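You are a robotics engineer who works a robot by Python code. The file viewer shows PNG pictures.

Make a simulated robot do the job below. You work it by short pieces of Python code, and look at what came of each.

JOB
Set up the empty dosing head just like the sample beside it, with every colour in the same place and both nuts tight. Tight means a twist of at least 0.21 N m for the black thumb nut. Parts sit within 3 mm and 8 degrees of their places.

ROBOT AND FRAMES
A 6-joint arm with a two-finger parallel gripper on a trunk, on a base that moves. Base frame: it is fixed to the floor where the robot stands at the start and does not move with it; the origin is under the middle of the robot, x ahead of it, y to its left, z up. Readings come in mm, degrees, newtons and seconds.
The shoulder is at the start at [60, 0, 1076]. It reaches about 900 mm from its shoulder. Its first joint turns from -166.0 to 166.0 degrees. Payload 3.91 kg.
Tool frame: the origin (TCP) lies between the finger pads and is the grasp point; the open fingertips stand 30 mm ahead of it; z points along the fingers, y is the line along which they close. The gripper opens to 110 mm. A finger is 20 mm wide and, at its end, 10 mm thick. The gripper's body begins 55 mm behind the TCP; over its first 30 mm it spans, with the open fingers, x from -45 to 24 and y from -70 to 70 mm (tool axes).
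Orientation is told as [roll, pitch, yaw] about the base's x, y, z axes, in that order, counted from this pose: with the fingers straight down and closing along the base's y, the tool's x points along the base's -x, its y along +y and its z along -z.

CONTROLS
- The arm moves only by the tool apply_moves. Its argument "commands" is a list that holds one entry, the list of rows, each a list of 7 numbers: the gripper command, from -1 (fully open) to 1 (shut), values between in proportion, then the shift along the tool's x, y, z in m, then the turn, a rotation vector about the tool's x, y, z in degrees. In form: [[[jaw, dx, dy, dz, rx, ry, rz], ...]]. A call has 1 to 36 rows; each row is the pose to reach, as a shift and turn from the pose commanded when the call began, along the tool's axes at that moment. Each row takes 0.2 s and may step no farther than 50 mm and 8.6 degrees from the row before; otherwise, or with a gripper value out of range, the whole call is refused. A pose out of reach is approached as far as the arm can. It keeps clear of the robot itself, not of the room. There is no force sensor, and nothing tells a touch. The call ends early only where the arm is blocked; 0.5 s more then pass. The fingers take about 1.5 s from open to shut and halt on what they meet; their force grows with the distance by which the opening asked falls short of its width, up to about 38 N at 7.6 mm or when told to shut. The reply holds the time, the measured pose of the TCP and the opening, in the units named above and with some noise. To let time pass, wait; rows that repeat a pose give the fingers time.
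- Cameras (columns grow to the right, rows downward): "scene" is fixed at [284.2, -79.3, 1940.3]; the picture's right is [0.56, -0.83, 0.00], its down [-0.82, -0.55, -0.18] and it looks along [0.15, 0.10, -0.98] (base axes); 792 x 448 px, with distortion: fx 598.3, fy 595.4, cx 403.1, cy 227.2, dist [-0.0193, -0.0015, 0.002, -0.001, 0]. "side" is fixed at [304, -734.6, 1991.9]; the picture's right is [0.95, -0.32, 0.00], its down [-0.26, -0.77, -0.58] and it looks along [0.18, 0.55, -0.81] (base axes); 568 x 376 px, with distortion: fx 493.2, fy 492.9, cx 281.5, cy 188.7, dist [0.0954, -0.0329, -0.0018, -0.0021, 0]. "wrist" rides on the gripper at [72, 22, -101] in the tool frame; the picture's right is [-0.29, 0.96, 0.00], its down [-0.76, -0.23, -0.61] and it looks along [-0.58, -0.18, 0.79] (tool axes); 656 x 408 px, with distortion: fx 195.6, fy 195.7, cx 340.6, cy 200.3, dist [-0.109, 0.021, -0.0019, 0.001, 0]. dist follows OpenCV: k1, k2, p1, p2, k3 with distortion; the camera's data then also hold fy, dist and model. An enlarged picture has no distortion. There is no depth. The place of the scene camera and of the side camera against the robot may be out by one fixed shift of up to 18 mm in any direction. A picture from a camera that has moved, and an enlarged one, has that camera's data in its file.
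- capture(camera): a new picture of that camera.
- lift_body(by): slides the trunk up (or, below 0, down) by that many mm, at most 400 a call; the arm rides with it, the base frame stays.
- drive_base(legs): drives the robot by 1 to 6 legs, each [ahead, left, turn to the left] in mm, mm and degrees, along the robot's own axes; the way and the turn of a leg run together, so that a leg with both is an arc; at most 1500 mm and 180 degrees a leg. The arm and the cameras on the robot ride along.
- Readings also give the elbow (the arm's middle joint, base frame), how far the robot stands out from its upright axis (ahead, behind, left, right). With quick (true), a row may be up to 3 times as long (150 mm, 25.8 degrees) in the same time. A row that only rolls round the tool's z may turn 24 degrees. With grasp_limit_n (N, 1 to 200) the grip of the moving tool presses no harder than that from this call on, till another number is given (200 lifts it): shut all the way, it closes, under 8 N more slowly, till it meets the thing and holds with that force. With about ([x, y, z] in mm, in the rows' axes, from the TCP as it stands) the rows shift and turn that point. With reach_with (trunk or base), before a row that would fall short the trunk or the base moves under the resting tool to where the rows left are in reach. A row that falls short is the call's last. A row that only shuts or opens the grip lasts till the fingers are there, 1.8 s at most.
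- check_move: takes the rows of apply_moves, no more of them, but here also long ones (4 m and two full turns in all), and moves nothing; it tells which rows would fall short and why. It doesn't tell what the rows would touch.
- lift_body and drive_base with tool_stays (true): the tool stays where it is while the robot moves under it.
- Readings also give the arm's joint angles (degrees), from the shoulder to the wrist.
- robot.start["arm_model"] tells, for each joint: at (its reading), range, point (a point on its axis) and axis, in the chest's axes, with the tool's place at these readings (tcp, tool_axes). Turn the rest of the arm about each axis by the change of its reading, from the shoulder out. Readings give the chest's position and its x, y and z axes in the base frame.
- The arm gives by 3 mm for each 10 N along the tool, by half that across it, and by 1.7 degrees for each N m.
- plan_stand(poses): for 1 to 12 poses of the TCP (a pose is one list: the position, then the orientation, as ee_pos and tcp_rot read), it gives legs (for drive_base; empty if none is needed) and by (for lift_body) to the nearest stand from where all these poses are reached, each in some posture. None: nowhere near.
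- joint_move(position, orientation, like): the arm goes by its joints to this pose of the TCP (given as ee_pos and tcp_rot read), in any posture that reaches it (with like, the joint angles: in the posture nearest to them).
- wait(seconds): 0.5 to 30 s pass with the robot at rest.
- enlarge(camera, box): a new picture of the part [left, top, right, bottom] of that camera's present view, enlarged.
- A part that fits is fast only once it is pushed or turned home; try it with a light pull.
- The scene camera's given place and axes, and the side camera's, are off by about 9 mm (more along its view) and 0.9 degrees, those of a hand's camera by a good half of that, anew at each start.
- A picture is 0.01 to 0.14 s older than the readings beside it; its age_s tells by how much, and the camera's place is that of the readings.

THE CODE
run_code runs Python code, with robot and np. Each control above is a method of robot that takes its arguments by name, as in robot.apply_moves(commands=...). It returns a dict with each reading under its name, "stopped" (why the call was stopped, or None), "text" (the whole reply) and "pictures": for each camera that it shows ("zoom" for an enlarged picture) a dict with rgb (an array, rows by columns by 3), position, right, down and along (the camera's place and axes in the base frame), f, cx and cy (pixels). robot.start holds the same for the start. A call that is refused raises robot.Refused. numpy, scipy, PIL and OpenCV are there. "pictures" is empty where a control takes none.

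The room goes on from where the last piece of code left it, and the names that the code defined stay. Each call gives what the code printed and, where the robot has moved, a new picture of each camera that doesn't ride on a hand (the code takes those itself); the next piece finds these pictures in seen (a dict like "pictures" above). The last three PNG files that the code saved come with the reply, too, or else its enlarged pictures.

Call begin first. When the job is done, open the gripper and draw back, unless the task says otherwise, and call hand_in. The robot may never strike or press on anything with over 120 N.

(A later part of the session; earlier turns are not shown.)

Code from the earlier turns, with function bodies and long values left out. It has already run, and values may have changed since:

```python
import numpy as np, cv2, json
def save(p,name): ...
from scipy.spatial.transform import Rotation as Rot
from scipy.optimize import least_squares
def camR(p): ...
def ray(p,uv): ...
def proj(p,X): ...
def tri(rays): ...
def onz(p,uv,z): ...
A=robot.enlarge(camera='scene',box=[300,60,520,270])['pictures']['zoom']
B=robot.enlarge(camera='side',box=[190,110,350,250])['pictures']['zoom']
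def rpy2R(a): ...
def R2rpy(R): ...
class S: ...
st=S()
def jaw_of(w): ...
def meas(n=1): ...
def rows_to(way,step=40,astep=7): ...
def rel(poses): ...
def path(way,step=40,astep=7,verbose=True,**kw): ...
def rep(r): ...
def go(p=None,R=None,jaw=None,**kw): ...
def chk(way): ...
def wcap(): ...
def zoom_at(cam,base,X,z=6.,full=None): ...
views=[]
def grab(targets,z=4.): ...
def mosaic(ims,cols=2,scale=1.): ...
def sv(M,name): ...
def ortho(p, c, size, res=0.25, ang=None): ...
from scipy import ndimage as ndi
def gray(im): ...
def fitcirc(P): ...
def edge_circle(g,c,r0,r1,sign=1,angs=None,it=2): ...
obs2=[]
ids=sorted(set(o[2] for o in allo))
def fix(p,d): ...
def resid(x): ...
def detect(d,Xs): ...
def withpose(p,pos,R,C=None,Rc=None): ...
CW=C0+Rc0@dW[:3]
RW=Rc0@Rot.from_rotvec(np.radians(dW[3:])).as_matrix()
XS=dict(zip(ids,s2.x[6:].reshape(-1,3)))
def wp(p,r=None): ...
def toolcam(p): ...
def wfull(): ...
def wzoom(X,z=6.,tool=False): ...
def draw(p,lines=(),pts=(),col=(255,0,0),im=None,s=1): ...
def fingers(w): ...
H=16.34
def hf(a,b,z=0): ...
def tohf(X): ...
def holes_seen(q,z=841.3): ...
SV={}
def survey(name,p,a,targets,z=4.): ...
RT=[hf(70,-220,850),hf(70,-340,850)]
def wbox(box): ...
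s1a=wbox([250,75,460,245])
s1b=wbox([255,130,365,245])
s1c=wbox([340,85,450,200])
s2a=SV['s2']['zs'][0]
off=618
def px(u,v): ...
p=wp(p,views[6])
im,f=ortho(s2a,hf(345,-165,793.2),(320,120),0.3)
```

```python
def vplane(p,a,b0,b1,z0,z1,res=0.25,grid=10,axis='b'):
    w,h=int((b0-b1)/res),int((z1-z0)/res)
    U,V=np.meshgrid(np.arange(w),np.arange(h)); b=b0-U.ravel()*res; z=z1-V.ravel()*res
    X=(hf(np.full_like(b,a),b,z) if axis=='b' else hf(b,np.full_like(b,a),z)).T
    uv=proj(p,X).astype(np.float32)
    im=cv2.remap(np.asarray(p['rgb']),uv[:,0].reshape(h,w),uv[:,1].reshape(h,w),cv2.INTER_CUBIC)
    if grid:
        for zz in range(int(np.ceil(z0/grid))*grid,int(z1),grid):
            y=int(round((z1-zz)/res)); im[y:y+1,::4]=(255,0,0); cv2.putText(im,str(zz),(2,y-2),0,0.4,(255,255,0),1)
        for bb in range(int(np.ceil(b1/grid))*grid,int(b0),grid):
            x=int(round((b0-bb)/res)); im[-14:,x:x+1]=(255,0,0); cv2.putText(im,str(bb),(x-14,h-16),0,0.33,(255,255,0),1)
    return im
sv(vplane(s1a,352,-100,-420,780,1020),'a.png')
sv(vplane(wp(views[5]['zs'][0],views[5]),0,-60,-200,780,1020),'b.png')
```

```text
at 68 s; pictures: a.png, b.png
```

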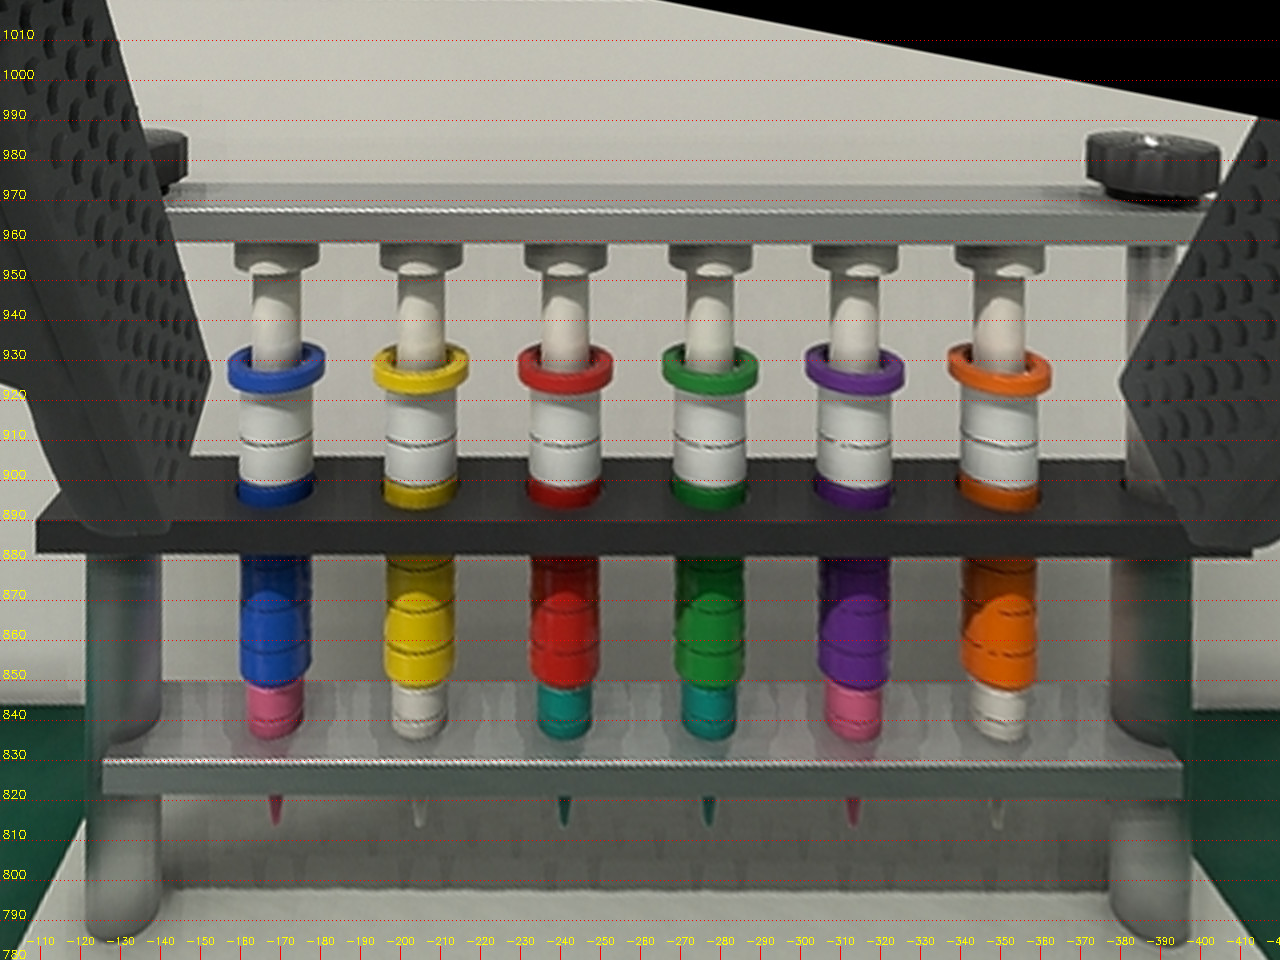

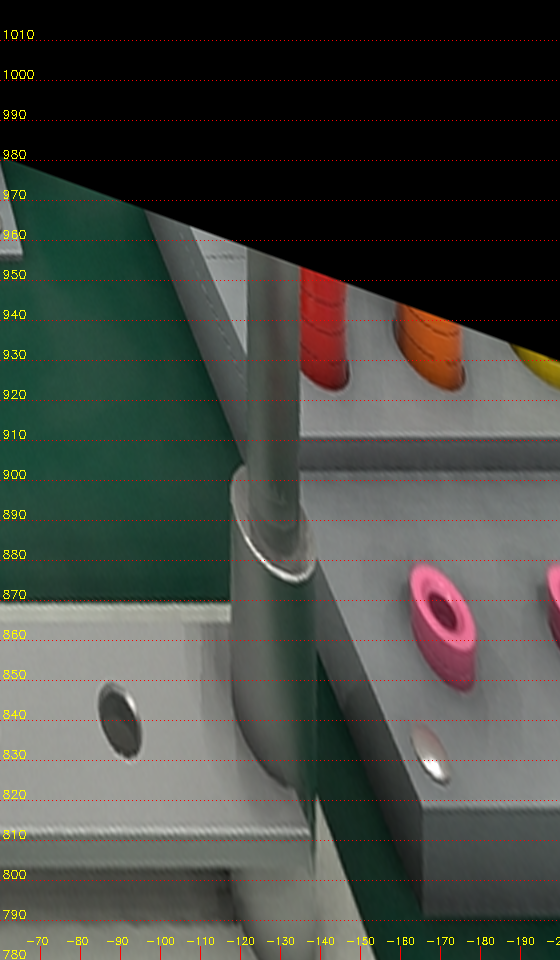

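```python
go(hf(150,-150,1080),rpy2R([0,0,H]))
go(hf(10,0,1030),rpy2R([0,0,H]))
def holes_pix(q,z=841.3):
    out={}
    for k in range(6):
        X=hf(0,90-36*k,z); uv=proj(q,X)[0]
        if not(25<uv[0]<630 and 25<uv[1]<385): continue
        im,f=ortho(q,X,(20,20),0.2)
        g=cv2.GaussianBlur(gray(im),(0,0),1.0)
        e=edge_circle(g,(49.5,49.5),15,36,it=2)
        if e: e=edge_circle(g,e[0],22,30,it=2)
        if e and e[2]<0.8 and e[3]>0.6 and 22<e[1]<29: out[k]=proj(q,f(*e[0]))[0]
    return out
def offs(p,hp,z=841.3): return np.mean([tohf(onz(p,uv,z))[:2]-[0,90-36*k] for k,uv in hp.items()],0)
base=st.p.copy(); rng=np.random.default_rng(0); log=[]
steps=[(0,0,0,100),(0,0,0,110),(0,0,0,100),(0,0,0,110),(.5,0,0,110),(1,0,0,110),(1.5,0,0,110),(1,0,0,110),(.5,0,0,110),(0,0,0,110),(0,.5,0,110),(0,1,0,110),(0,.5,0,110),(0,0,0,110),(0,0,10,110),(0,0,0,110),(0,0,10,110),(0,0,0,110),(10,0,0,110),(0,0,0,110),(0,10,0,110),(0,0,0,110)]
for a,b,z,w in steps:
    r=go(hf(10+a,b,1030+z),jaw=jaw_of(w),verbose=False)
    p=wzoom(hf(0,0,841),3.6); hp=holes_pix(p)
    r2=robot.wait(seconds=0.5); st.last=r2; p2=wzoom(hf(0,0,841),3.6); hp2=holes_pix(p2)
    print((a,b,z,w),'read err',tohf(r2['ee_pos'])-tohf(st.p),r2['tcp_rot'],'| by reading',offs(p2,hp2),'by command',offs(withpose(p,st.p,st.R,CW,RW),hp),offs(withpose(p2,st.p,st.R,CW,RW),hp2),len(hp2))
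sv(p2,'a.png')
```

```text
t 68.9 pos [660.7, -17.3, 1079.8] rot [0.0, -0.2, 16.3] err [-0.71  1.06 -0.2 ] [ 0.06 -0.19 -0.04] w 109.9 q [1.7, 51.1, 0.0, 40.8, 0.1, 87.8, -18.0]
t 71.2 pos [485.9, 86.0, 1030.9] rot [0.0, -0.1, 16.4] err [ 1.03 -0.19  0.9 ] [ 0.03 -0.1   0.06] w 109.9 q [-11.4, 28.0, 0.0, 88.1, 0.1, 63.7, -4.9]
(0, 0, 0, 100) read err [ 0.69 -0.61  0.7 ] [0.0, -0.1, 16.4] | by reading [-0.09 -0.16] by command [-1.23  0.47] [-1.23  0.46] 5
(0, 0, 0, 110) read err [ 0.53 -0.46  1.2 ] [0.0, -0.1, 16.4] | by reading [-0.03 -0.05] by command [-1.08  0.39] [-1.11  0.42] 5
(0, 0, 0, 100) read err [ 0.33 -0.4   0.8 ] [-0.1, 0.0, 16.4] | by reading [-0.54  0.56] by command [-0.99  1.37] [-1.01  1.32] 5
(0, 0, 0, 110) read err [-0.18 -1.09 -0.1 ] [-0.1, 0.0, 16.4] | by reading [-1.07 -0.19] by command [-0.86  1.23] [-0.84  1.25] 5
(0.5, 0, 0, 110) read err [ 1.51 -0.37  0.4 ] [-0.2, 0.0, 16.3] | by reading [ 0.59 -0.21] by command [-0.92  0.83] [-1.    0.88] 6
(1, 0, 0, 110) read err [0.06 0.64 0.1 ] [-0.2, 0.0, 16.3] | by reading [-1.36  0.34] by command [-1.46  0.41] [-1.43  0.39] 5
(1.5, 0, 0, 110) read err [-0.44  0.64  0.2 ] [-0.2, 0.0, 16.3] | by reading [-1.34  0.36] by command [-0.93  0.4 ] [-0.93  0.4 ] 5
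(1, 0, 0, 110) read err [0.06 0.64 0.2 ] [-0.2, 0.0, 16.3] | by reading [-1.34  0.35] by command [-1.44  0.4 ] [-1.44  0.4 ] 5
(0.5, 0, 0, 110) read err [0.35 1.01 1.3 ] [-0.2, 0.0, 16.3] | by reading [-0.49  0.6 ] by command [-0.96  0.47] [-1.11  0.37] 6
(0, 0, 0, 110) read err [0.85 1.01 1.3 ] [-0.2, 0.0, 16.3] | by reading [-0.42  0.6 ] by command [-1.59  0.38] [-1.54  0.38] 6
(0, 0.5, 0, 110) read err [0.85 0.51 1.3 ] [-0.2, 0.0, 16.3] | by reading [-0.45  0.61] by command [-1.55  0.88] [-1.57  0.78] 5
(0, 1, 0, 110) read err [ 0.86 -0.31  0.4 ] [-0.2, 0.0, 16.3] | by reading [-0.3 -0.4] by command [-1.19  0.4 ] [-1.24  0.63] 6
(0, 0.5, 0, 110) read err [0.77 0.22 0.4 ] [-0.2, 0.0, 16.3] | by reading [-0.33 -0.37] by command [-1.21  0.12] [-1.18  0.13] 6
(0, 0, 0, 110) read err [0.3  0.54 1.2 ] [-0.2, 0.0, 16.3] | by reading [-0.64  0.08] by command [-1.21  0.34] [-1.19  0.21] 5
(0, 0, 10, 110) read err [ 0.05 -0.32  1.2 ] [-0.2, 0.0, 16.3] | by reading [-0.74 -0.67] by command [-1.07  0.55] [-1.03  0.37] 5
(0, 0, 0, 110) read err [ 1.18 -1.07 -0.1 ] [-0.2, 0.0, 16.3] | by reading [ 0.39 -0.63] by command [-0.85  0.36] [-0.77  1.13] 6
(0, 0, 10, 110) read err [-0.14  2.24  1.1 ] [-0.2, 0.0, 16.3] | by reading [-0.25  1.43] by command [-0.11 -0.13] [-0.33 -0.09] 5
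(0, 0, 0, 110) read err [-0.73  0.22  1.2 ] [-0.2, 0.0, 16.3] | by reading [-0.86 -0.22] by command [-0.45  0.34] [-0.38  0.24] 5
(10, 0, 0, 110) read err [ 0.57 -0.69  0.1 ] [-0.2, 0.0, 16.3] | by reading [ 0.11 -1.17] by command [-0.64  0.27] [-0.48  0.2 ] 5
(0, 0, 0, 110) read err [ 0.61 -0.17  0.5 ] [-0.2, 0.0, 16.3] | by reading [ 0.02 -0.63] by command [-0.58  0.33] [-0.7   0.27] 6
(0, 10, 0, 110) read err [-0.47  0.36  0.9 ] [-0.1, 0.0, 16.3] | by reading [-0.9   0.07] by command [-0.66 -0.  ] [-0.62  0.08] 5
(0, 0, 0, 110) read err [ 0.94 -0.48  0.7 ] [-0.1, 0.0, 16.3] | by reading [ 0.08 -0.42] by command [-1.03  0.33] [-1.01  0.39] 5
at 94 s; pictures: scene, side, a.png
```

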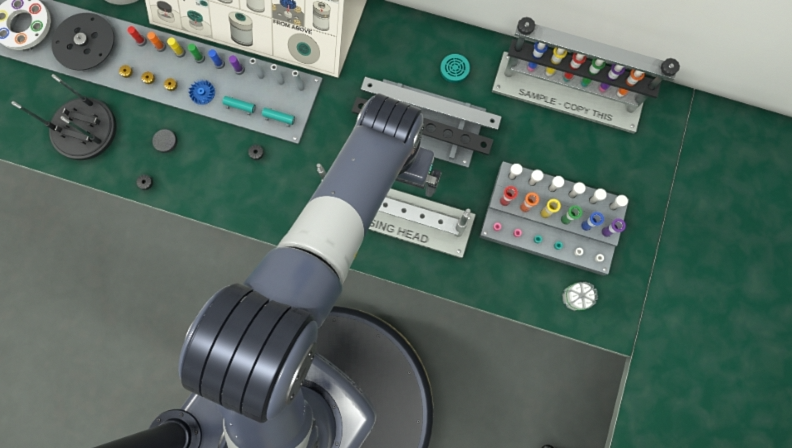

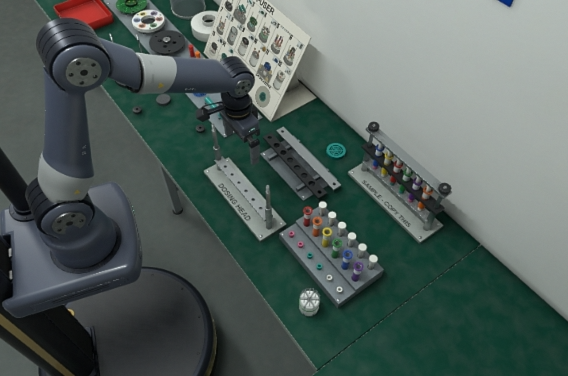

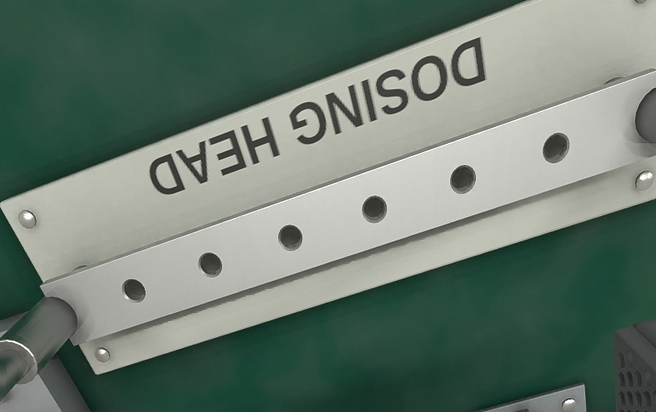

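```python
LOG=[]
_rep=rep
def grab2(tag,z=4.):
    r=robot.wait(seconds=0.5); st.last=r
    zs=[wzoom(X,z) for X in [hf(-15,-60,820),hf(-15,60,820)]]
    v=dict(pos=np.array(r['ee_pos']),rot=np.array(r['tcp_rot']),zs=zs,q=r['joint angles'],cmd=(st.p.copy(),st.R.copy()),tag=tag)
    views.append(v); return v
go(hf(0,0,1045),rpy2R([0,0,H]),-1)
for y in [0,40,80,120,155,100,20,-40,-80,-120,-160,-100,-20]:
    go(R=rpy2R([0,0,H+y]),verbose=False); v=grab2('roll'); print(y,v['rot'],v['q'],v['pos']-st.p)
for a,b,z,ang in [(-90,0,1030,[0,-30,H]),(-40,0,950,[0,-20,H]),(0,0,1030,[0,0,H]),(0,0,940,[0,0,H]),(20,0,1030,[0,25,H]),(0,0,1045,[25,0,H]),(0,0,1045,[-25,0,H]),(0,0,1045,[0,0,H])]:
    go(hf(a,b,z),rpy2R(ang),jaw_of(40),verbose=False); v=grab2('t',3.); print(ang,v['rot'],v['q'],v['pos']-st.p)
sv(mosaic([v['zs'][0] for v in views[-8:]],3,0.6),'a.png')
```

```text
t 94.1 pos [475.7, 83.5, 1046.6] rot [-0.2, 0.0, 16.2] err [0.43 0.12 1.6 ] [-0.19 -0.06 -0.14] w 110.3 q [-11.3, 25.4, 0.0, 88.9, -0.1, 65.6, -4.9]
0 [-0.2  0.  16.3] [-11.3, 25.4, 0.0, 88.9, -0.1, 65.7, -4.9] [0.93 0.42 1.3 ]
40 [-0.1  0.3 56.2] [-11.5, 25.6, 0.0, 88.8, -0.2, 65.8, -44.6] [ 0.33  0.52 -0.1 ]
80 [ 0.   0.2 96.3] [-11.5, 25.5, 0.0, 88.9, -0.2, 65.7, -84.7] [ 1.33  0.72 -0.6 ]
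120 [  0.   -0.1 136.3] [-11.3, 25.5, 0.0, 89.0, 0.1, 65.6, -124.9] [0.53 0.02 0.3 ]
155 [  0.1   0.  171.6] [-11.4, 25.4, 0.0, 88.9, -0.1, 65.6, -160.1] [0.63 1.12 1.1 ]
100 [  0.    0.1 116.4] [-11.4, 25.4, 0.0, 88.9, -0.1, 65.6, -105.0] [0.83 0.82 1.3 ]
20 [-0.3  0.3 36.4] [-11.4, 25.6, 0.0, 88.8, -0.3, 65.7, -25.0] [0.63 0.02 0.  ]
-40 [ -0.3   0.2 -23.5] [-11.3, 25.6, 0.0, 88.7, 0.0, 66.0, 34.8] [0.23 0.62 0.3 ]
-80 [ -0.1   0.1 -63.8] [-11.3, 25.5, 0.0, 88.9, 0.0, 65.7, 75.1] [-0.17  1.12  0.4 ]
-120 [  -0.1    0.1 -103.5] [-11.3, 25.4, 0.0, 89.0, 0.1, 65.6, 114.7] [-0.17  0.82  0.6 ]
-160 [  -0.2   -0.1 -143.3] [-11.3, 25.6, 0.0, 88.8, 0.1, 65.8, 154.6] [0.13 1.12 0.5 ]
-100 [ -0.1  -0.3 -83.9] [-11.4, 25.6, 0.0, 88.9, -0.2, 65.7, 95.5] [-0.17  1.12  0.  ]
-20 [-0.1  0.  -3.7] [-11.4, 25.5, 0.0, 89.0, 0.0, 65.5, 15.1] [0.03 1.32 0.1 ]
[0, -30, 16.34] [  0.3 -29.9  16.2] [-7.1, 2.8, 0.0, 125.6, 12.3, 22.5, -19.3] [-0.61  0.64  0.8 ]
[0, -20, 16.34] [ -0.1 -20.1  16.3] [-9.8, 24.1, 0.0, 116.1, 6.4, 19.7, -12.2] [ 0.11  0.37 -1.8 ]
[0, 0, 16.34] [ 0.   0.1 16.3] [-11.3, 26.7, 0.0, 90.2, -0.1, 63.2, -5.0] [0.53 0.72 0.4 ]
[0, 0, 16.34] [ 0.   0.1 16.3] [-11.2, 35.6, 0.0, 95.2, -0.1, 49.2, -5.0] [-0.37 -0.98  0.5 ]
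[0, 25, 16.34] [ 0.2 25.1 16.4] [-12.3, 42.7, 0.0, 67.7, -1.5, 94.6, -3.8] [0.94 0.59 2.3 ]
[25, 0, 16.34] [25.  -0.1 16.1] [0.0, 29.1, 0.0, 87.3, 25.1, 72.5, -25.7] [0.63 0.22 0.  ]
[-25, 0, 16.34] [-25.2   0.   16.5] [-23.2, 27.2, 0.0, 90.4, -27.2, 68.0, 18.3] [-0.17  0.82  0.2 ]
[0, 0, 16.34] [-0.2 -0.2 16.5] [-11.4, 25.3, 0.0, 89.1, -0.1, 65.5, -5.1] [0.53 0.02 1.  ]
at 139 s; pictures: scene, side, a.png
```

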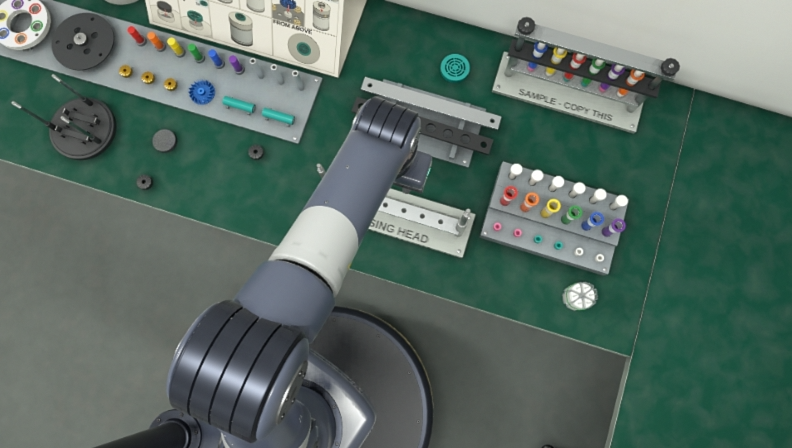

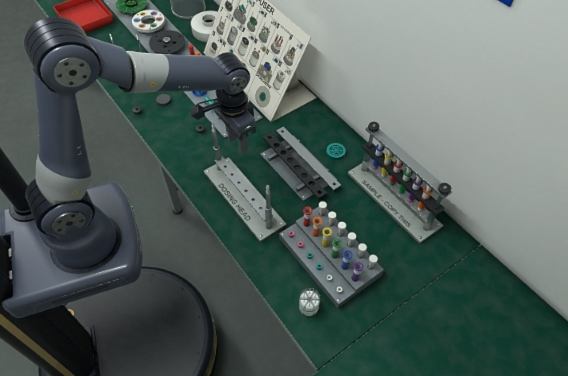

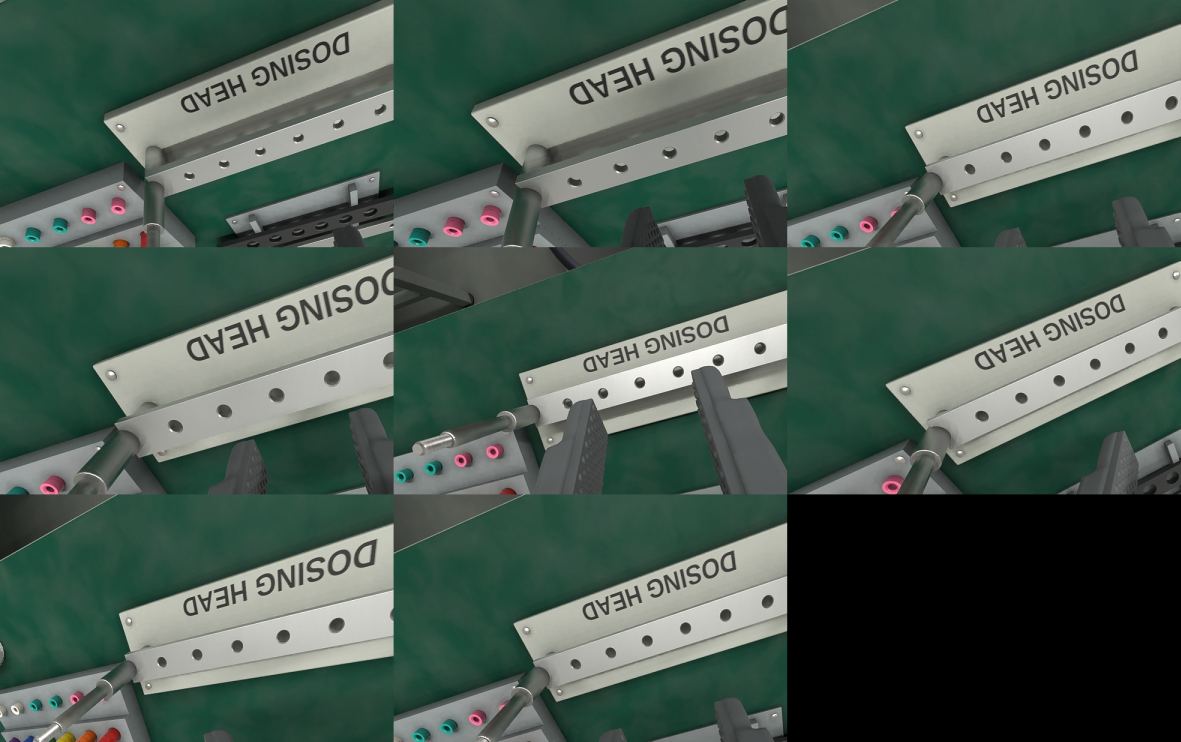

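```python
E=np.array([v['pos']-v['cmd'][0] for v in views]); print('mean err',E.mean(0),E.std(0)); OFF=E.mean(0)
def best(v): return 0.65*(v['cmd'][0]+OFF)+0.35*v['pos'], rpy2R(v['rot'])
def vcam(v,zi,C=None,Rc=None,d=np.zeros(6)):
    p,R=best(v); return withpose(v['zs'][zi],p+d[:3],Rot.from_rotvec(np.radians(d[3:])).as_matrix()@R,CW if C is None else C,RW if Rc is None else Rc)
Lk=[k for k in ids if k[0]=='L']
TM={k:gray(ortho(vcam(views[0],1),onz(vcam(views[0],1),[o[3] for o in obs2 if o[0]==0 and o[1]==1 and o[2]==k][0],793.2),(27,19.5),0.3)[0]) for k in Lk}
def find_letter(q,k,X):
    uv=proj(q,X)[0]
    if not(25<uv[0]<630 and 25<uv[1]<385): return None
    im,f=ortho(q,X,(39,31.5),0.3)
    Rm=cv2.matchTemplate(gray(im),TM[k],cv2.TM_CCOEFF_NORMED);y,x=np.unravel_index(np.argmax(Rm),Rm.shape)
    if Rm[y,x]>0.9 and 0<y<Rm.shape[0]-1 and 0<x<Rm.shape[1]-1:
        dx=0.5*(Rm[y,x-1]-Rm[y,x+1])/(Rm[y,x-1]-2*Rm[y,x]+Rm[y,x+1]);dy=0.5*(Rm[y-1,x]-Rm[y+1,x])/(Rm[y-1,x]-2*Rm[y,x]+Rm[y+1,x])
        return proj(q,f(x+dx+(TM[k].shape[1]-1)/2,y+dy+(TM[k].shape[0]-1)/2))[0]
OB={}
for vi,v in enumerate(views):
    for zi in range(len(v['zs'])):
        q=vcam(v,zi); L=[(k,uv) for k,uv in holes_pix(q).items()]
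        for j,k in enumerate(Lk):
            uv=find_letter(q,k,XS[k])
            if uv is not None: L.append((6+j,uv))
        if L: OB[vi,zi]=(np.array([l[0] for l in L]),np.array([l[1] for l in L]))
print(sum(len(o[0]) for o in OB.values()))
nv=len(views)
def pts_of(x):
    cx,cy,h,zh,zl,pitch=x[6:12]; h=np.radians(h)
    Hh=np.array([[cx-(2.5-k)*pitch*np.sin(h),cy+(2.5-k)*pitch*np.cos(h),zh] for k in range(6)])
    return np.vstack([Hh,np.c_[x[12:26].reshape(-1,2),np.full(7,zl)]])
def resid3(x):
    C=CW+x[:3];Rc=RW@Rot.from_rotvec(np.radians(x[3:6])).as_matrix();X=pts_of(x);D=x[26:].reshape(-1,6);out=[]
    for (vi,zi),(k,uv) in OB.items():
        out.append((proj(vcam(views[vi],zi,C,Rc,D[vi]),X[k])-uv).ravel()/0.25)
    out.append((D/np.array([.3,.3,.3,.04,.04,.04])).ravel())
    return np.concatenate(out)
x0=np.r_[np.zeros(6),475.27,83.38,H,841.3,793.2,36,np.array([XS[k][:2] for k in Lk]).ravel(),np.zeros(nv*6)]
from scipy.sparse import lil_matrix
m=len(resid3(x0));Sp=lil_matrix((m,len(x0)),dtype=int);r0=0
for (vi,zi),(k,uv) in OB.items():
    Sp[r0:r0+2*len(k),:26]=1;Sp[r0:r0+2*len(k),26+6*vi:32+6*vi]=1;r0+=2*len(k)
for j in range(nv*6): Sp[r0+j,26+j]=1
def gn(fun,x,Sp,it=6):
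    from scipy.optimize._numdiff import approx_derivative
    for i in range(it):
        r=fun(x);J=approx_derivative(fun,x,method='2-point',abs_step=1e-4,sparsity=Sp).toarray();w=1/np.sqrt(np.maximum(1,np.abs(r)/2))
        x=x-np.linalg.lstsq(J*w[:,None],r*w,rcond=None)[0]
    return x,np.sqrt(np.diag(np.linalg.inv((J*w[:,None]).T@(J*w[:,None])))),fun(x)
x3,sd,r3=gn(resid3,x0,Sp)
print(x3[:12],'\n',sd[:12],r3[:r0].std(),r3[r0:].reshape(-1,6).std(0))
```

```text
mean err [0.05 0.59 0.61] [0.6  0.52 0.73]
883
[ -0.36  -1.72  -0.03   0.08   0.34  -0.22 475.52  83.48  16.67 840.43 792.6   36.01] 
 [0.15 0.11 0.28 0.02 0.03 0.04 0.07 0.07 0.05 0.3  0.34 0.04] 0.3524798445644191 [0.9  1.11 1.21 0.82 0.61 1.17]
at 139 s; pictures: none, as the robot has not moved
```

```python
CW=CW+x3[:3];RW=RW@Rot.from_rotvec(np.radians(x3[3:6])).as_matrix(); print(CW)
HC=x3[6:8].copy();H=float(x3[8]);ZP=float(x3[9]);ZB=float(x3[10]);PTS=pts_of(x3);DV=x3[26:].reshape(-1,6)
for j,k in enumerate(Lk): XS[k]=PTS[6+j]
def hf(a,b,z=0):
    h=np.radians(H); return np.array([HC[0]+a*np.cos(h)-b*np.sin(h),HC[1]+a*np.sin(h)+b*np.cos(h),z])
def tohf(X):
    h=np.radians(H); d=np.array(X,float)-[HC[0],HC[1],0]; return np.array([d[...,0]*np.cos(h)+d[...,1]*np.sin(h),-d[...,0]*np.sin(h)+d[...,1]*np.cos(h),d[...,2]]).T
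# fold the constant offset into the tracked command
st.p=st.p+OFF
for v in views: v['cmd']=(v['cmd'][0]+OFF,v['cmd'][1])
for k in SV: SV[k]['cmd']=(SV[k]['cmd'][0]+OFF,SV[k]['cmd'][1])
OFF=np.zeros(3)
def wp(p,r=None,cmd=None):
    r=st.last if r is None else r
    pos=0.65*(st.p if cmd is None else cmd)+0.35*np.array(r['ee_pos']);R=rpy2R(r['tcp_rot'])
    q=withpose(p,pos,R,CW,RW); q['tp']=pos; q['tR']=R; return q
for k in SV:
    SV[k]['zs']=[wp(z,SV[k]['r'],SV[k]['cmd'][0]) for z in SV[k]['zs']]
r=robot.wait(seconds=0.5); st.last=r
p=wzoom([0,0,15],4,tool=True); a=draw(toolcam(p),fingers(r['gripper_width']),[[0,0,0],[0,0,30]],s=1)
full=toolcam(wcap())
def onplane(p,uv,ax,val):
    o,v=ray(p,uv); return o+v*(val-o[ax])/v[ax]
for uv in [(168,330),(590,272),(194,274),(528,212),(580,288),(172,335)]: print(uv,onplane(full,uv,0,24),onplane(full,uv,2,-55))
go(jaw=1); r=robot.wait(seconds=0.5); st.last=r; print(r['gripper_width'])
p=wzoom([0,0,15],4,tool=True); b=draw(toolcam(p),fingers(r['gripper_width']),[[0,0,0],[0,0,30]],s=1)
sv(mosaic([a,b,full,wcap()]),'a.png')
```

```text
[ 69.24  15.63 -92.91]
(168, 330) [ 24.   -52.7  -76.04] [ -32.43 -137.92  -55.  ]
(590, 272) [ 24.    54.11 -75.64] [-30.05 100.07 -55.  ]
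(194, 274) [ 24.   -55.72 -56.17] [ 22.56 -57.98 -55.  ]
(528, 212) [ 24.    54.86 -57.65] [ 20.6   57.81 -55.  ]
(580, 288) [ 24.    50.06 -78.17] [-47.15 104.19 -55.  ]
(172, 335) [ 24.   -49.73 -77.49] [ -41.99 -145.07  -55.  ]
t 140.8 pos [474.3, 84.0, 1046.2] rot [-0.2, -0.1, 16.5] err [-1.02  0.03  0.59] [-0.16 -0.15  0.16] w 0.2 q [-11.4, 25.4, 0.0, 89.1, -0.2, 65.4, -5.0]
0.2
at 141 s; pictures: scene, side, a.png
```

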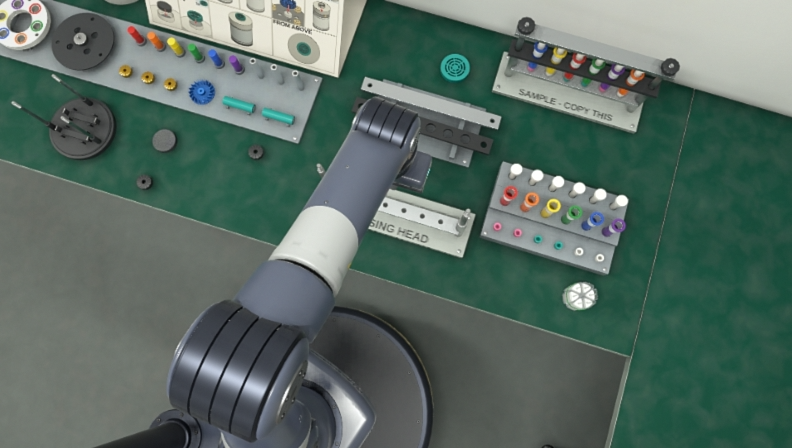

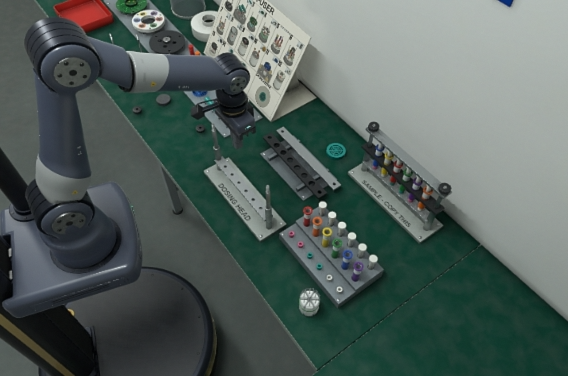

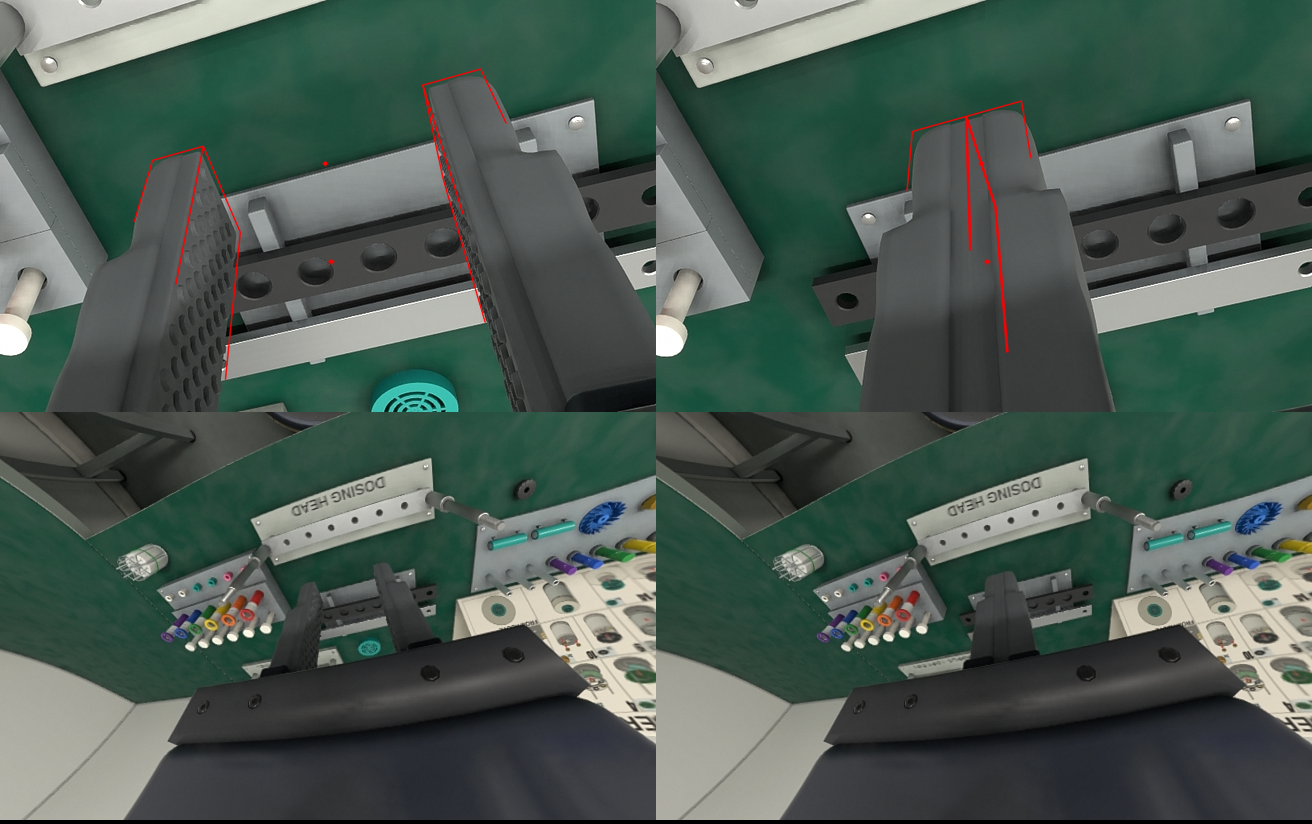

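```python
go(jaw=-1)
BT=[hf(200,60,820),hf(200,-90,820)]
survey('b1',hf(190,-10,1030),[0,0,H],BT,3.)
survey('b2',hf(150,-10,1030),[0,-25,H],BT,3.)
sv(mosaic(SV['b1']['zs']+SV['b2']['zs']),'a.png')
go(hf(0,0,1060),rpy2R([0,0,H]))
survey('p1',hf(-10,0,1045),[0,-20,H],[hf(0,128,950),hf(0,-128,950)],4)
survey('n1',hf(-20,300,1050),[0,0,H],[hf(35,290,800),hf(-85,480,800)],4)
sv(mosaic(SV['p1']['zs']+SV['n1']['zs']),'b.png')
```

```text
t 142.9 pos [474.4, 84.3, 1046.3] rot [-0.2, -0.3, 16.5] err [-0.92  0.33  0.69] [-0.11 -0.34  0.16] w 110.1 q [-11.5, 25.3, 0.0, 89.2, -0.2, 65.3, -5.0]
t 144.4 pos [660.8, 127.7, 1029.9] rot [-0.2, -0.1, 16.5] err [ 0.4  -0.71 -0.1 ] [-0.16 -0.15 -0.17] w 110.1 q [-12.0, 55.5, 0.0, 41.5, -0.2, 82.9, -4.5]
t 146.2 pos [621.9, 115.7, 1029.8] rot [0.3, -25.1, 16.4] err [-0.18 -1.23 -0.2 ] [ 0.29 -0.02 -0.15] w 110.1 q [-10.6, 36.9, 0.0, 78.1, 4.2, 40.2, -8.5]
t 148.0 pos [474.1, 82.5, 1058.8] rot [-0.2, -0.1, 16.8] err [-1.42 -0.98 -1.2 ] [-0.16 -0.15  0.13] w 110.1 q [-11.2, 24.2, 0.0, 88.1, -0.1, 67.5, -5.5]
t 149.6 pos [465.2, 80.6, 1043.9] rot [0.2, -19.8, 16.7] err [-0.74 -0.01 -1.1 ] [0.12 0.25 0.1 ] w 110.1 q [-10.0, 15.8, 0.0, 104.8, 3.6, 39.8, -9.1]
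t 152.9 pos [370.6, 363.9, 1051.1] rot [-0.1, 0.1, 16.6] err [ 0.31 -1.23  1.1 ] [-0.12  0.07 -0.07] w 110.1 q [-49.5, 32.7, 0.0, 77.1, -0.1, 70.3, 33.0]
at 153 s; pictures: scene, side, a.png, b.png
```

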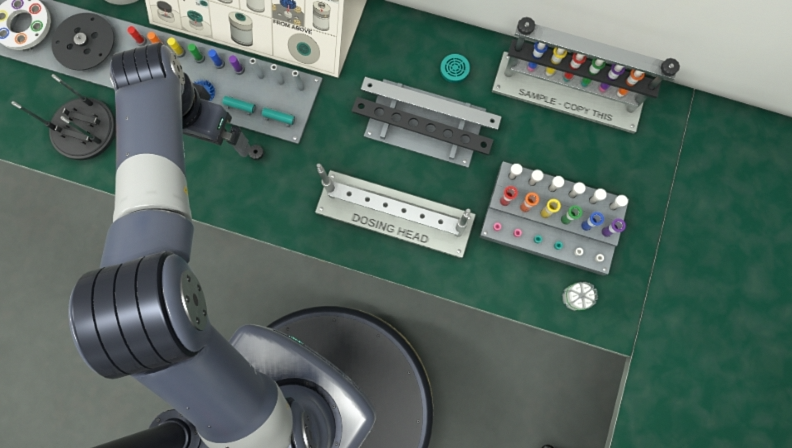

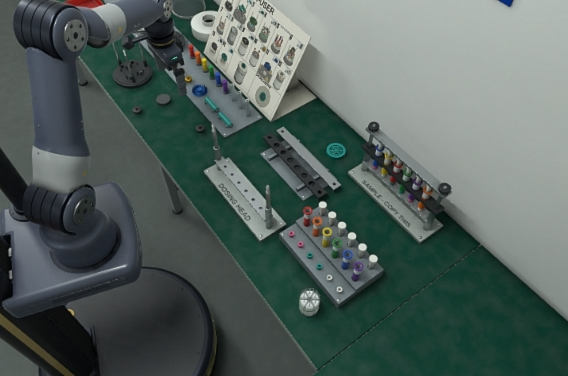

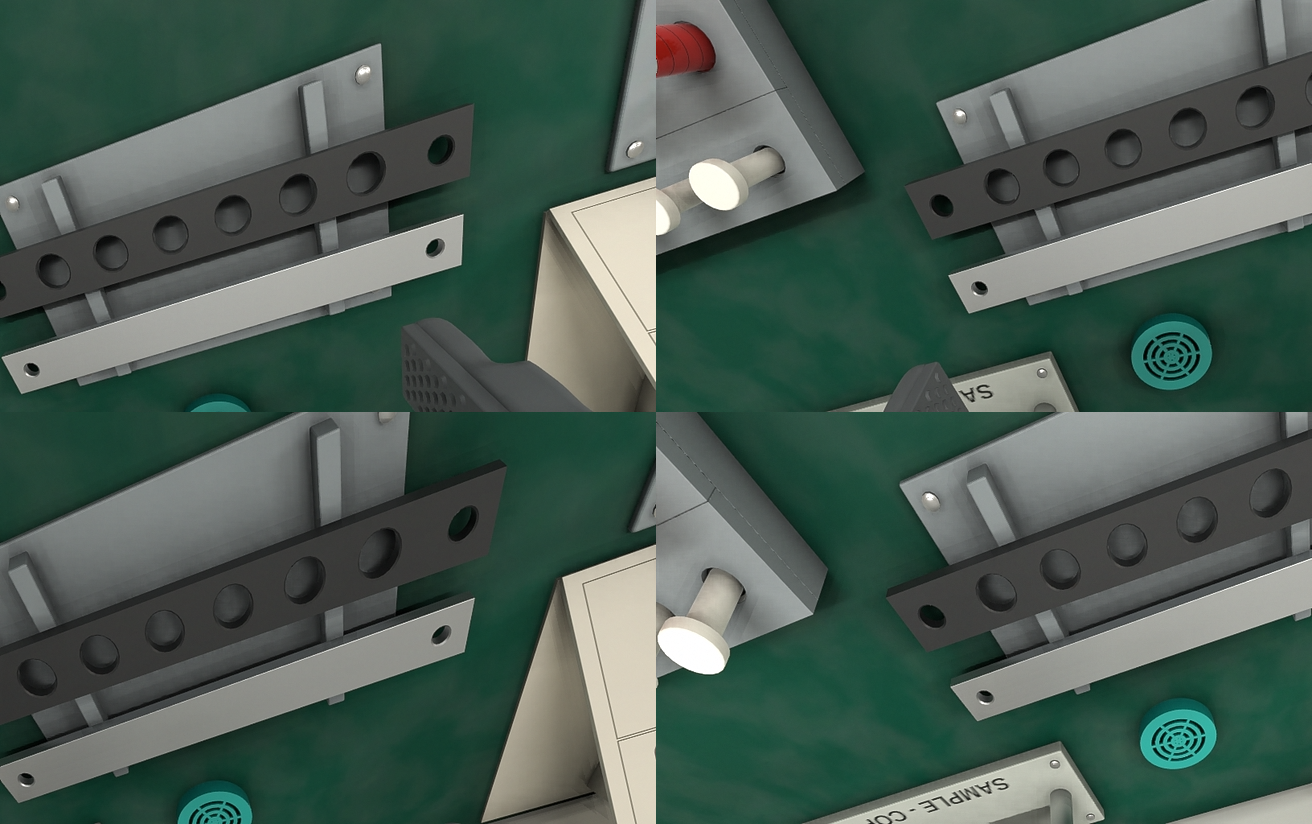

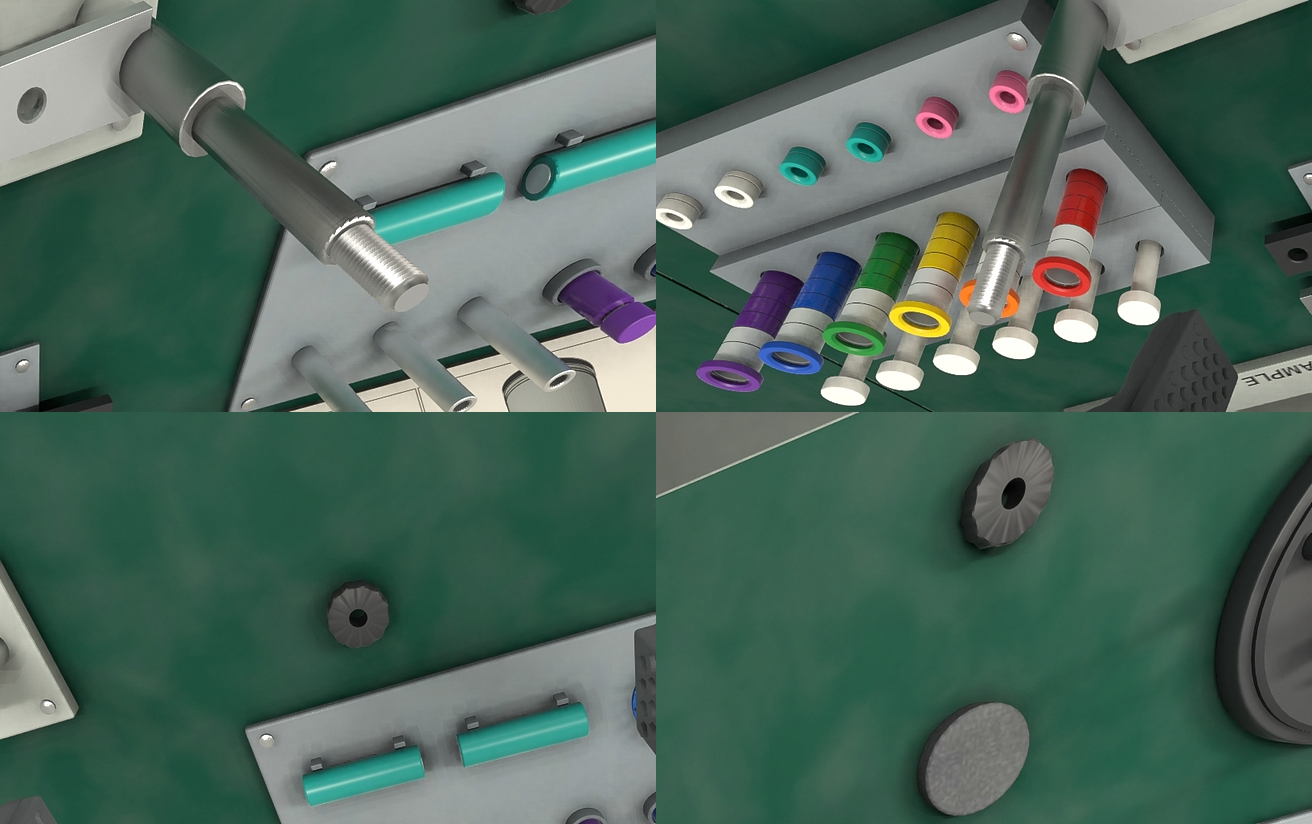

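```python
def Z(n,i): return SV[n]['zs'][i]
def T(*L):
    X,e=tri([ray(p,uv) for p,uv in L]); return X,e
P={}
def add(n,*L):
    P[n],e=T(*L); print(n,tohf(P[n]),e)
add('blkL',(Z('b1',0),(440,149)),(Z('b2',0),(462,523-412)))
add('blkR',(Z('b1',1),(941-656,205)),(Z('b2',1),(932-656,616-412)))
add('silL',(Z('b1',0),(435,247)),(Z('b2',0),(441,635-412)))
add('silR',(Z('b1',1),(980-656,288)),(Z('b2',1),(985-656,697-412)))
add('teal',(Z('b1',1),(1171-656,356)),(Z('b2',1),(1178-656,740-412)))
add('tip1',(Z('r1',0),(350,97)),(Z('r2',0),(345,528-412)),(Z('r3',0),(368,38)),(Z('p1',1),(1008-656,95)))
add('tip6',(Z('r1',1),(874-656,159)),(Z('r2',1),(882-656,577-412)),(Z('r3',1),(827-656,134)),(Z('p1',1),(675-656,213)))
add('red',(Z('r1',0),(405,257)),(Z('r2',0),(410,641-412)),(Z('r3',0),(419,292)),(Z('p1',1),(1062-656,278)))
add('purple',(Z('r1',1),(891-656,315)),(Z('r2',1),(861-656,705-412)),(Z('r3',1),(901-656,348)),(Z('p1',1),(729-656,376)))
add('pl1',(Z('r1',0),(400,357)),(Z('r3',0),(396,366)),(Z('p1',1),(1139-656,312)))
add('pl6',(Z('r1',1),(952-656,386)),(Z('r3',1),(970-656,386)),(Z('p1',1),(845-656,396)))
add('rackscrew',(Z('r1',0),(379,39)),(Z('r2',0),(371,481-412)),(Z('p1',1),(1017-656,42)))
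P['nutA']=onz(Z('n1',0),(359,618-412),799);P['nutB']=onz(Z('n1',1),(1013-656,493-412),799);print(tohf(P['nutA']),tohf(P['nutB']))
sv(mosaic([vplane(Z('p1',0),0,160,100,870,1000,0.15),vplane(Z('p1',1),0,-100,-160,870,1000,0.15)]),'a.png')
```

```text
blkL [185.65 130.53 807.75] [0.1, 0.1]
blkR [ 180.99 -123.87  808.27] [0.25, 0.25]
silL [233.63 128.01 809.17] [0.09, 0.09]
silR [ 234.38 -126.49  808.19] [0.18, 0.18]
teal [329.08 -23.15 794.13] [0.1, 0.1]
tip1 [  28.01 -194.54  817.89] [0.42, 0.51, 0.66, 0.55]
tip6 [  28.53 -396.57  815.51] [0.2, 0.8, 0.9, 0.8]
red [  79.87 -194.55  885.35] [0.46, 0.27, 0.16, 0.11]
purple [  80.4  -395.65  883.92] [0.29, 0.39, 0.3, 0.3]
pl1 [ 132.84 -195.21  866.64] [0.67, 0.63, 0.25]
pl6 [ 132.39 -394.71  866.64] [0.59, 0.33, 0.85]
rackscrew [  12.13 -178.1   808.59] [0.28, 0.56, 0.35]
[ 35.2  305.09 799.  ] [-88.13 492.89 799.  ]
at 153 s; pictures: a.png
```

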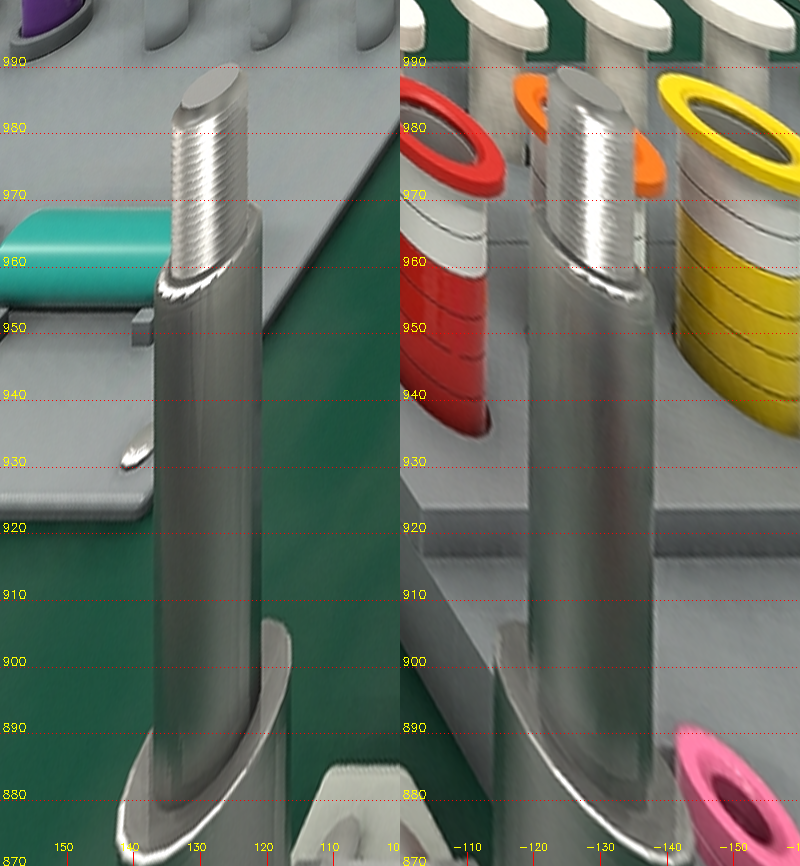

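```python
P['postL']=hf(0,128,986.5);P['postR']=hf(0,-128,986.5);P['h1']=hf(0,90,ZP);P['h6']=hf(0,-90,ZP)
P['scrFL']=hf(-35,140,ZB+1);P['scrFR']=hf(-35,-140,ZB+1)
cor=[('postL',(203,226),(130,40)),('postR',(518,322),(277,205)),('h1',(267,285),(163,152)),('h6',(460,344),(259,264)),
  ('scrFL',(208,317),(116,164)),('scrFR',(499,406),(259,339)),('nutA',(69,194),(96,47)),('blkL',(292,99),(282,73)),('blkR',(551,180),(418,220)),
  ('silL',(310,53),(317,56)),('silR',(569,130),(456,199)),('red',(607,281),(385,270)),('pl1',(621,233),(425,254)),('tip1',(580,354),(341,332)),('teal',(491,14),(461,106))]
DC={}
for nm,pic,j in [('scene',A,1),('side',B,2)]:
    f=lambda d: np.r_[np.concatenate([proj(fix(pic,d),P[c[0]])[0]-c[j] for c in cor]),d/np.array([15,15,20,1.5,1.5,1.5])]
    s=least_squares(f,np.zeros(6),loss='soft_l1'); DC[nm]=s.x; print(nm,s.x,f(s.x)[:-6].std())
for c in cor: X,e=tri([ray(fix(A,DC['scene']),c[1]),ray(fix(B,DC['side']),c[2])]); print(c[0],tohf(X)-tohf(P[c[0]]),e)
FB={k:fix(robot.start['pictures'][k],DC[k]) for k in DC}
def fzoom(cam,X,z=6): return fix(zoom_at(cam,FB[cam],X,z),DC[cam])
def circ3(X,r,n=48,ax=None):
    t=np.linspace(0,2*np.pi,n+1); 
    if ax is None: e1,e2=np.array([1.,0,0]),np.array([0,1.,0])
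    else:
        ax=np.array(ax,float);ax/=np.linalg.norm(ax);e1=np.cross(ax,[0.3,1,0.1]);e1/=np.linalg.norm(e1);e2=np.cross(ax,e1)
    return np.array(X)+r*(np.outer(np.cos(t),e1)+np.outer(np.sin(t),e2))
def edges_on(p,X,r,search,far=None,n=60,sig=1.0):
    # edge points near the projected horizontal circle; far: only the half away from (+1) or toward (-1) the camera
    im=np.asarray(p['rgb']).astype(np.float32); t=np.linspace(0,2*np.pi,n,endpoint=False); out=[]
    dv=np.array(X)[:2]-p['position'][:2]; dv/=np.linalg.norm(dv)
    rs=np.linspace(r-search,r+search,41)
    for a in t:
        d=np.array([np.cos(a),np.sin(a),0])
        if far is not None and far*(d[:2]@dv)<-0.15: continue
        uv=proj(p,np.array(X)+rs[:,None]*d)
        if uv.min()<2 or uv[:,0].max()>im.shape[1]-3 or uv[:,1].max()>im.shape[0]-3: continue
        stp=np.linalg.norm(uv[1]-uv[0])
        v=np.stack([ndi.map_coordinates(im[...,c],[uv[:,1],uv[:,0]],order=1) for c in range(3)],1)
        g=np.linalg.norm(ndi.gaussian_filter1d(v,max(sig/stp,0.8),axis=0,order=1,mode='nearest'),axis=1)
        i=int(np.argmax(g))
        if 1<i<39:
            o=0.5*(g[i-1]-g[i+1])/(g[i-1]-2*g[i]+g[i+1]-1e-9); out.append(uv[i]+o*(uv[i+1]-uv[i-1])/2)
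    return np.array(out).reshape(-1,2)
def rays_z(p,UV,z):
    if 'dist' in p: return np.array([onz(p,uv,z) for uv in UV])
    v=np.c_[(UV[:,0]-p['cx'])/p['f'],(UV[:,1]-p['cy'])/p['f'],np.ones(len(UV))]@camR(p).T
    return p['position']+v*((z-p['position'][2])/v[:,2])[:,None]
def fit_c(pics,X,r,search=2.,far=None,fixz=False,fixr=False,its=3):
    x=np.r_[X,r].astype(float)
    for it in range(its):
        E=[(p,edges_on(p,x[:3],x[3],search,far)) for p in pics];E=[e for e in E if len(e[1])>8]
        if not E: return None
        f=lambda y: np.r_[np.concatenate([np.linalg.norm(rays_z(p,e,y[2])[:,:2]-y[:2],axis=1)-y[3] for p,e in E]),(y[2]-X[2])*(1e3 if fixz else 1e-2),(y[3]-r)*(1e3 if fixr else 1e-2)]
        s=least_squares(f,x,loss='cauchy',f_scale=0.3 if it<its-1 else 0.15);x=s.x;search=max(search*0.6,0.7)
    e=f(x)[:-2]
    return x[:3],x[3],float(np.median(np.abs(e))),len(e)
RP=[Z(n,i) for n in('r1','r2','r3') for i in(0,1)]+[Z('p1',1)]
for nm,a,z,r0,far in [('tip',28,817.5,6.5,1),('tipin',28,817.5,3.3,None),('bar',80,885,12,1),('barin',80,885,8,None),('pl',132,867,10,1)]:
    for k in range(6):
        o=fit_c(RP,hf(a,-195-40*k,z),r0,1.5,far); print(nm,k,tohf(o[0]),np.round(o[1:],2))
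```

```text
scene [-0.15 -5.46  6.22  0.28 -0.63 -0.2 ] 0.735670653573848
side [ 2.21  2.46 18.77  0.15  0.52  0.98] 0.9299798902980773
postL [ 0.16  0.26 -1.71] [0.21, 0.21]
postR [ 0.49 -0.33 -0.92] [0.19, 0.19]
h1 [-0.62  0.16  1.05] [0.28, 0.28]
h6 [ 0.63  0.38 -1.06] [0.27, 0.27]
scrFL [-1.25  0.73  1.01] [0.21, 0.21]
scrFR [-0.33  0.28  0.51] [0.48, 0.48]
nutA [ 0.24 -1.57 -0.26] [0.6, 0.6]
blkL [-0.84 -0.04  1.46] [0.22, 0.22]
blkR [ 1.9  -1.14 -3.4 ] [0.56, 0.56]
silL [ 0.84  1.03 -1.66] [0.14, 0.14]
silR [ 0.43 -0.86 -3.92] [0.03, 0.03]
red [ 1.22  0.85 -1.01] [0.27, 0.27]
pl1 [-1.89  0.1   3.1 ] [0.16, 0.16]
tip1 [-0.4  -0.12  2.2 ] [0.23, 0.23]
teal [0.76 0.04 0.7 ] [0.04, 0.04]
tip 0 [  28.26 -194.55  815.91] [  7.55   0.2  148.  ]
tip 1 [  28.25 -235.16  819.09] [  7.1    0.12 195.  ]
tip 2 [  29.02 -275.12  818.02] [  6.67   0.13 231.  ]
tip 3 [  28.51 -315.1   818.34] [  6.96   0.08 230.  ]
tip 4 [  28.32 -355.31  819.11] [  7.1    0.13 175.  ]
tip 5 [  28.17 -393.94  818.02] [  6.61   0.27 114.  ]
tipin 0 [  28.04 -194.91  818.35] [  3.24   0.18 314.  ]
tipin 1 [  28.46 -235.1   817.86] [  3.3    0.14 360.  ]
tipin 2 [  28.01 -274.54  817.  ] [  3.89   0.23 406.  ]
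tipin 3 [  28.   -314.95  817.  ] [  3.83   0.2  420.  ]
tipin 4 [  28.35 -355.32  817.73] [  3.25   0.15 357.  ]
tipin 5 [  28.29 -395.45  817.59] [  3.19   0.2  240.  ]
bar 0 [  80.1  -194.93  886.22] [ 11.92   0.15 131.  ]
bar 1 [  80.08 -235.06  886.41] [ 11.86   0.11 216.  ]
bar 2 [  80.09 -275.11  885.93] [ 12.09   0.1  229.  ]
bar 3 [  80.2  -315.34  885.61] [ 12.22   0.14 216.  ]
bar 4 [  80.47 -355.39  885.6 ] [ 12.04   0.12 165.  ]
bar 5 [  80.53 -395.66  885.47] [ 12.    0.1 131. ]
barin 0 [  80.05 -194.98  885.18] [  7.47   0.11 240.  ]
barin 1 [  80.1  -235.07  885.04] [  7.47   0.1  408.  ]
barin 2 [  80.3  -275.17  884.76] [  7.41   0.13 420.  ]
barin 3 [  80.2  -315.2   884.79] [  7.35   0.15 420.  ]
barin 4 [  80.24 -355.23  884.69] [  7.3    0.14 342.  ]
barin 5 [  80.15 -395.02  884.7 ] [  7.35   0.14 240.  ]
pl 0 [ 132.29 -194.96  867.78] [ 10.38   0.11 132.  ]
pl 1 [ 132.43 -235.11  867.59] [ 10.36   0.11 203.  ]
pl 2 [ 132.39 -275.2   867.42] [ 10.44   0.1  132.  ]
pl 3 [ 132.46 -315.32  867.22] [ 10.49   0.1  131.  ]
pl 4 [ 132.61 -355.51  866.98] [ 10.51   0.11 132.  ]
pl 5 [ 132.81 -395.75  866.81] [ 10.46   0.09 112.  ]
at 153 s; pictures: none, as the robot has not moved
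```

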